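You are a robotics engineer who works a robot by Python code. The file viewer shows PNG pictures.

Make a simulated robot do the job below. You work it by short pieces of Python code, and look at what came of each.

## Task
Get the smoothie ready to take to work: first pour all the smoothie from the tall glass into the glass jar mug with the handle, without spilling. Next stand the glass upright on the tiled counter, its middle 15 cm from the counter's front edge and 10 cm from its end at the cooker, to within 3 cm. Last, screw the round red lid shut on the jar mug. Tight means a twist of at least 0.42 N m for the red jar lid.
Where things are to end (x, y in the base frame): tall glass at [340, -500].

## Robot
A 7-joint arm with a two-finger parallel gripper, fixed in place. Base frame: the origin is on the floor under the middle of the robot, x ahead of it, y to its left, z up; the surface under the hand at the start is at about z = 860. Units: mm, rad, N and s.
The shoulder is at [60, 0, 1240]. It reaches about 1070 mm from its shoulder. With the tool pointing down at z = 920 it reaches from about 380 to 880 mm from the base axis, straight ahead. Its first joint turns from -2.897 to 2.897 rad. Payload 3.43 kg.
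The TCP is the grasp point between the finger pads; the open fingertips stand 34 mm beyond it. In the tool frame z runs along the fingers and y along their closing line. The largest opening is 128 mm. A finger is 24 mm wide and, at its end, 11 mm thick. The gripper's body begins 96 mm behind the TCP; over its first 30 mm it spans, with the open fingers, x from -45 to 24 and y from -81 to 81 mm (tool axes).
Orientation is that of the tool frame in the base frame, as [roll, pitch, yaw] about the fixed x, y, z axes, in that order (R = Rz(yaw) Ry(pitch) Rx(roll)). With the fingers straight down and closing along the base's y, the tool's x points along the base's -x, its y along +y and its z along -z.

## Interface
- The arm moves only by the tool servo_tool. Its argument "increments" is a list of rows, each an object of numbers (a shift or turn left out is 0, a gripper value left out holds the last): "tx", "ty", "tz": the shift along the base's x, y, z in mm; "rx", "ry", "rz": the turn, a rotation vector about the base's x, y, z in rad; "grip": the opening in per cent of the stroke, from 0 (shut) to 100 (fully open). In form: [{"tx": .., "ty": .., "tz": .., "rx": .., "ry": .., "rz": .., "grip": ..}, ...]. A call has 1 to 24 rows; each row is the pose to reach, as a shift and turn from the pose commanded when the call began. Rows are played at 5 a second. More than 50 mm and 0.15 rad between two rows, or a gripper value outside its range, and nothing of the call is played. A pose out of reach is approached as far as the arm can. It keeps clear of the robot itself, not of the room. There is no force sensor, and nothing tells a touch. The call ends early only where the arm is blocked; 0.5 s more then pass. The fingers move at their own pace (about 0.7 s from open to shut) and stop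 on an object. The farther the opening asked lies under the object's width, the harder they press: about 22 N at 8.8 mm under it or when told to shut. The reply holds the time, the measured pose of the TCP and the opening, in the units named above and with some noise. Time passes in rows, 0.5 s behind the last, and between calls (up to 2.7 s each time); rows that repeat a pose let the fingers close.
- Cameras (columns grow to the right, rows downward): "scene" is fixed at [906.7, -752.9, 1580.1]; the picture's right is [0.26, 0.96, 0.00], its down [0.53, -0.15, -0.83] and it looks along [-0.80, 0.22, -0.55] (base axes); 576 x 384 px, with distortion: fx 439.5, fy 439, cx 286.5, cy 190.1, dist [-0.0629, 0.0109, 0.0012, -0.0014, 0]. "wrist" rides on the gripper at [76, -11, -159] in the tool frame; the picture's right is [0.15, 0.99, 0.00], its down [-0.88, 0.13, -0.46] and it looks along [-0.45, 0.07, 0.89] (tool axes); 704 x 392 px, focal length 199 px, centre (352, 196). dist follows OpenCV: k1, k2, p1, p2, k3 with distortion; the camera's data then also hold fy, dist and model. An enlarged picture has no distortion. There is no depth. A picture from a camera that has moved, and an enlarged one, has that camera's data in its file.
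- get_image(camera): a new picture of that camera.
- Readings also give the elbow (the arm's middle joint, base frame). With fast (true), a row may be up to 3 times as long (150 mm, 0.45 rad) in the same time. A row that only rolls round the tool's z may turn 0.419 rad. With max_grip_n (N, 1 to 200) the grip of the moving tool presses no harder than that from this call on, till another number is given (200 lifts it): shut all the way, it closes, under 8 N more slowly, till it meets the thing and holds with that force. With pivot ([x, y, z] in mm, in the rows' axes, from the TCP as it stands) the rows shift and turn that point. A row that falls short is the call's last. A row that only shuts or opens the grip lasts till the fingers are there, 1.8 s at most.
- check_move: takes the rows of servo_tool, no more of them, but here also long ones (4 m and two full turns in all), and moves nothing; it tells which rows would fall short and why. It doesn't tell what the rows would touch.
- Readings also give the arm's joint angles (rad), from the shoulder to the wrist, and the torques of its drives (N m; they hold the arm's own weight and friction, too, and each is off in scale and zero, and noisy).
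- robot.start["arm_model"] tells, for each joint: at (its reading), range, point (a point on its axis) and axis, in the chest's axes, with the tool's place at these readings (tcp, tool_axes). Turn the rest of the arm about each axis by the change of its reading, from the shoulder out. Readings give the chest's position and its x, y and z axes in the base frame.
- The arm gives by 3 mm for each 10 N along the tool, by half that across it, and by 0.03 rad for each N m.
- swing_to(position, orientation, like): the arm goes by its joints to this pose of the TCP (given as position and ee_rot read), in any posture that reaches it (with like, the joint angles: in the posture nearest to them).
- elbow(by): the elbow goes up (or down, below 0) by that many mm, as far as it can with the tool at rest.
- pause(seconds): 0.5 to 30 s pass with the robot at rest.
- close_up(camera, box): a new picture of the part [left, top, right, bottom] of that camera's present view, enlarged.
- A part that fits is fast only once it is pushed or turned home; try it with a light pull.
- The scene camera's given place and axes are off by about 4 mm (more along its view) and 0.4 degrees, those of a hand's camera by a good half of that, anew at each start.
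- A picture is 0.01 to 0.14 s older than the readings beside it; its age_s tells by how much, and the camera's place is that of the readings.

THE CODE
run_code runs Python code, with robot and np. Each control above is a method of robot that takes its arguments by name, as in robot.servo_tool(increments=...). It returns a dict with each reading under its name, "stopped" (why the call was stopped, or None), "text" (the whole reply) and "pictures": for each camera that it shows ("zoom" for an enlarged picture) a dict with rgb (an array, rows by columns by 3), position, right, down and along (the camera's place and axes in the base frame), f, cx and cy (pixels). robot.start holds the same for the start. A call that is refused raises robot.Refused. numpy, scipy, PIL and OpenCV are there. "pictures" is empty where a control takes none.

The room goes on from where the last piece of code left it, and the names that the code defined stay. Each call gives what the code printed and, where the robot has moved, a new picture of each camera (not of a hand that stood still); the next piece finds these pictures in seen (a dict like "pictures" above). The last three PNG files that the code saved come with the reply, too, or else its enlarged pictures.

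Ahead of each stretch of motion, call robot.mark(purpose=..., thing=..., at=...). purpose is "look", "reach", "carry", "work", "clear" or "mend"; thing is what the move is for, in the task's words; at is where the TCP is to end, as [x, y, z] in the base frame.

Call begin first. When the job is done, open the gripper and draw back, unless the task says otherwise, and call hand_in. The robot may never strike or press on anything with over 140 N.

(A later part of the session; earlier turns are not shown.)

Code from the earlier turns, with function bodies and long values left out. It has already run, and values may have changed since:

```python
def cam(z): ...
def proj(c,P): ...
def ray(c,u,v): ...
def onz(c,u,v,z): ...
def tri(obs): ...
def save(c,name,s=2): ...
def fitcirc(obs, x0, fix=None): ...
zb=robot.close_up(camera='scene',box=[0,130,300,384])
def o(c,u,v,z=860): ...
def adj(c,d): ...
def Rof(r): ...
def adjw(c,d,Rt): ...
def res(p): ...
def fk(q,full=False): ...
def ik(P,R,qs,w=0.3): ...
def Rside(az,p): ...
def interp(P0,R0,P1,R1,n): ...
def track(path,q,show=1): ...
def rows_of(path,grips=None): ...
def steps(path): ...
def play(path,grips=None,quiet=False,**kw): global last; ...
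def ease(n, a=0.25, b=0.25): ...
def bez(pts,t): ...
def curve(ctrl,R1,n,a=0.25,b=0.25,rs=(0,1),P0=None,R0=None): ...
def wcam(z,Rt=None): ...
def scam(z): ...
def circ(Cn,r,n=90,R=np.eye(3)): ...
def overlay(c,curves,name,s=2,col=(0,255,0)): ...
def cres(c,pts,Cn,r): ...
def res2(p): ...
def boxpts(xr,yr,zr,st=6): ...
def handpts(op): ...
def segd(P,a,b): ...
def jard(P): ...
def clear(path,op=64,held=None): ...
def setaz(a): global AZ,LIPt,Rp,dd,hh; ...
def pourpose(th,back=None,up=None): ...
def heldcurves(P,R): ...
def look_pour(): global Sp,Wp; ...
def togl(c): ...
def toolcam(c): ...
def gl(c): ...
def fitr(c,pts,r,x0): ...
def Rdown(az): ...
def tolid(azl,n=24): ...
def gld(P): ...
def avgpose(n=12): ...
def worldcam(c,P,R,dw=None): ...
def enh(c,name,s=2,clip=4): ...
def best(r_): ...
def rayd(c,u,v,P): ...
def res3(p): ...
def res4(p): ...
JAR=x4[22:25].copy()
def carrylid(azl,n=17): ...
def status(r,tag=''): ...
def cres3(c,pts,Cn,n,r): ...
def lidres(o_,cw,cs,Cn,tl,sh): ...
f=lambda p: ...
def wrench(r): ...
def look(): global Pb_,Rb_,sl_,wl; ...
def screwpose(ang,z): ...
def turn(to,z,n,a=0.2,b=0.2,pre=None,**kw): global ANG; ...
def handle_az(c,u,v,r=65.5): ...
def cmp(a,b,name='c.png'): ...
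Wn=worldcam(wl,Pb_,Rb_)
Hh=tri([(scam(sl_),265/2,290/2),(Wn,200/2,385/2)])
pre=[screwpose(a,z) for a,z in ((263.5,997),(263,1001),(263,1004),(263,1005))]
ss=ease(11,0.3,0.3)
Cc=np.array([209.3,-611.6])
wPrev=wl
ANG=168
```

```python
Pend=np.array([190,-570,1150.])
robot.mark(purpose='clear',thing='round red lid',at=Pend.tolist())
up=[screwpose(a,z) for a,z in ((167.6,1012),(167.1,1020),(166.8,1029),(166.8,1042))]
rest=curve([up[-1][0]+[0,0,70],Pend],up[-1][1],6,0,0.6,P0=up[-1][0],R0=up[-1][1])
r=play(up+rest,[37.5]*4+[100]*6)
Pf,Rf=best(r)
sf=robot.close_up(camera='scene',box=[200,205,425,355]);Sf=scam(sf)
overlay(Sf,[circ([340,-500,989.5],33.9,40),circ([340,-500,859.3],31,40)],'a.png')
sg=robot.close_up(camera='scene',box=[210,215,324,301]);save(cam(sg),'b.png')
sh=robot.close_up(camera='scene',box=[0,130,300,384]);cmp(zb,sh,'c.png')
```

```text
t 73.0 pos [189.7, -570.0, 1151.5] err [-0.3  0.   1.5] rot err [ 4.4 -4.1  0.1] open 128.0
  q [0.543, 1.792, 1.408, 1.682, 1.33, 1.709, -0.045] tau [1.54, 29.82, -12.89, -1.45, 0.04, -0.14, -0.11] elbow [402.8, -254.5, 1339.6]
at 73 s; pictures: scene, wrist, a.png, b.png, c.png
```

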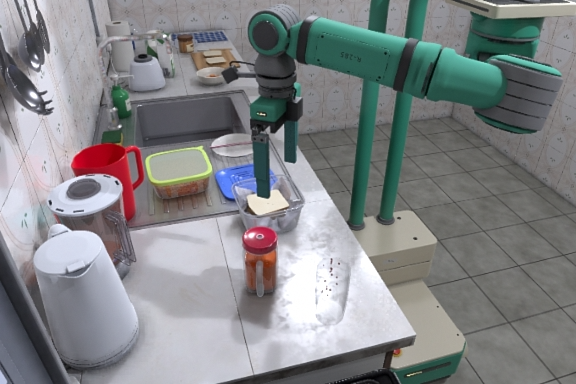

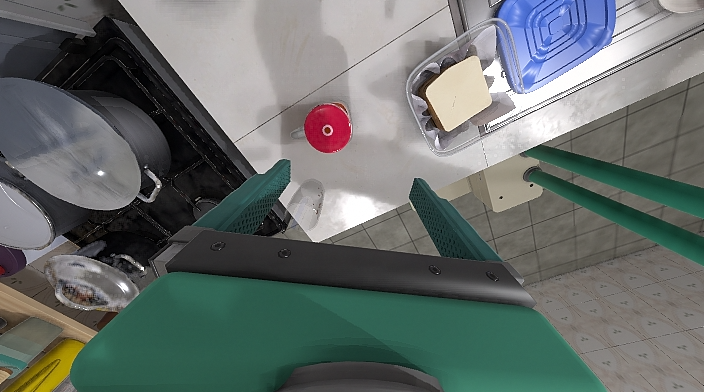

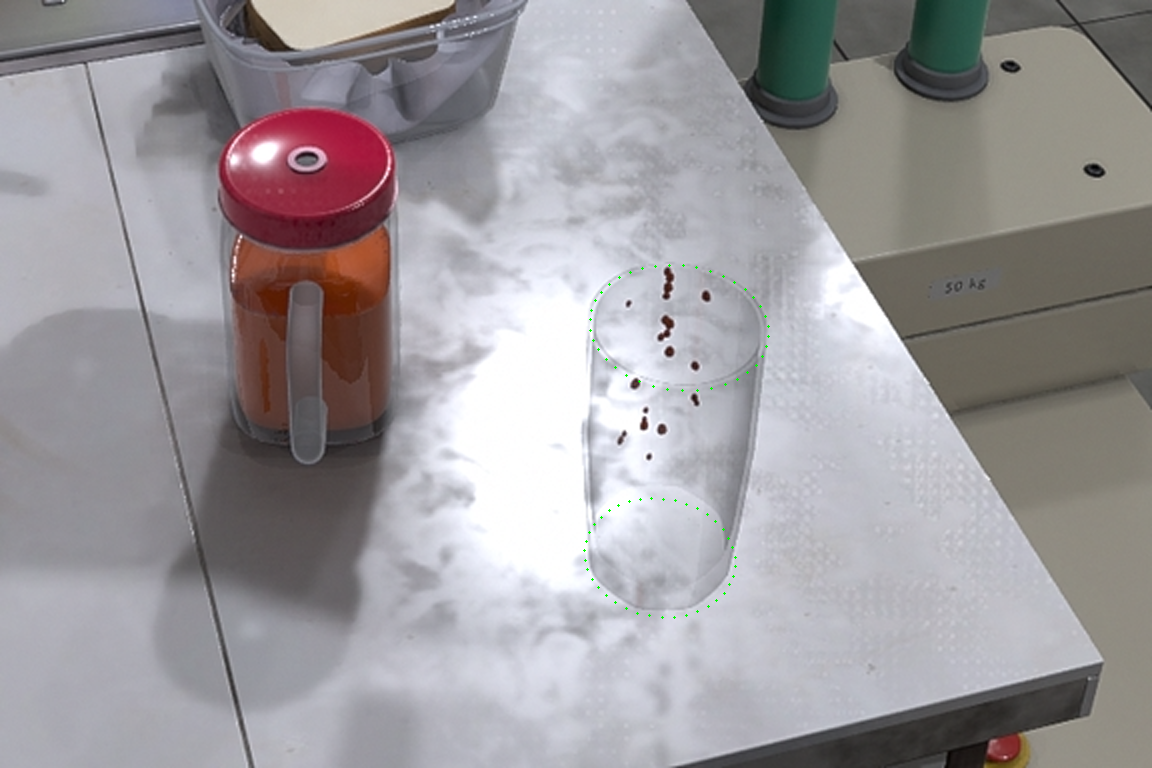

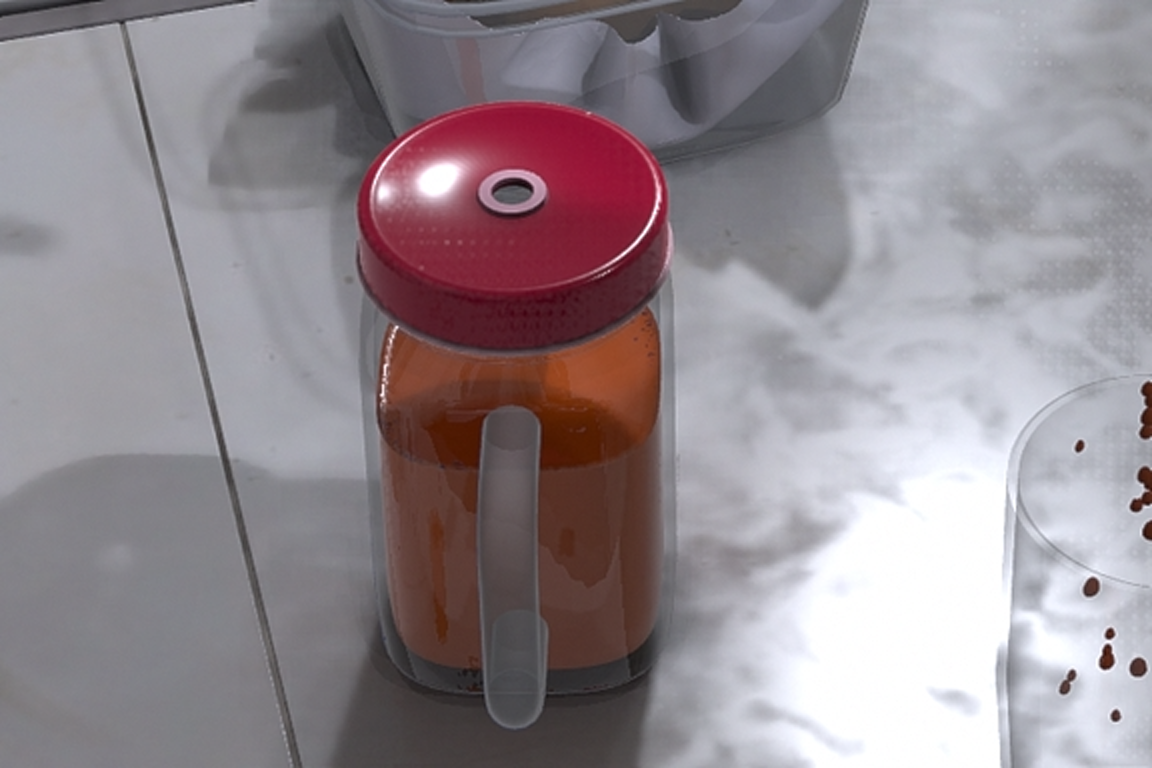

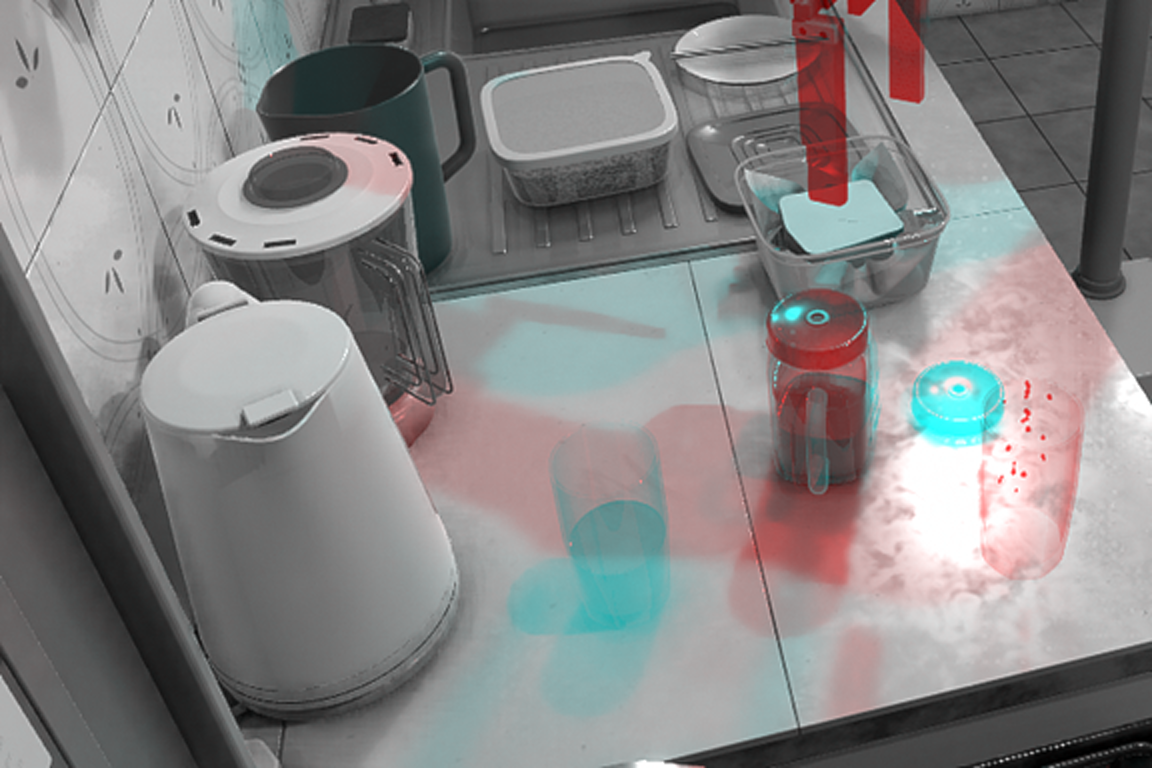

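Request:
hand_in()

```text
Handed in.
```

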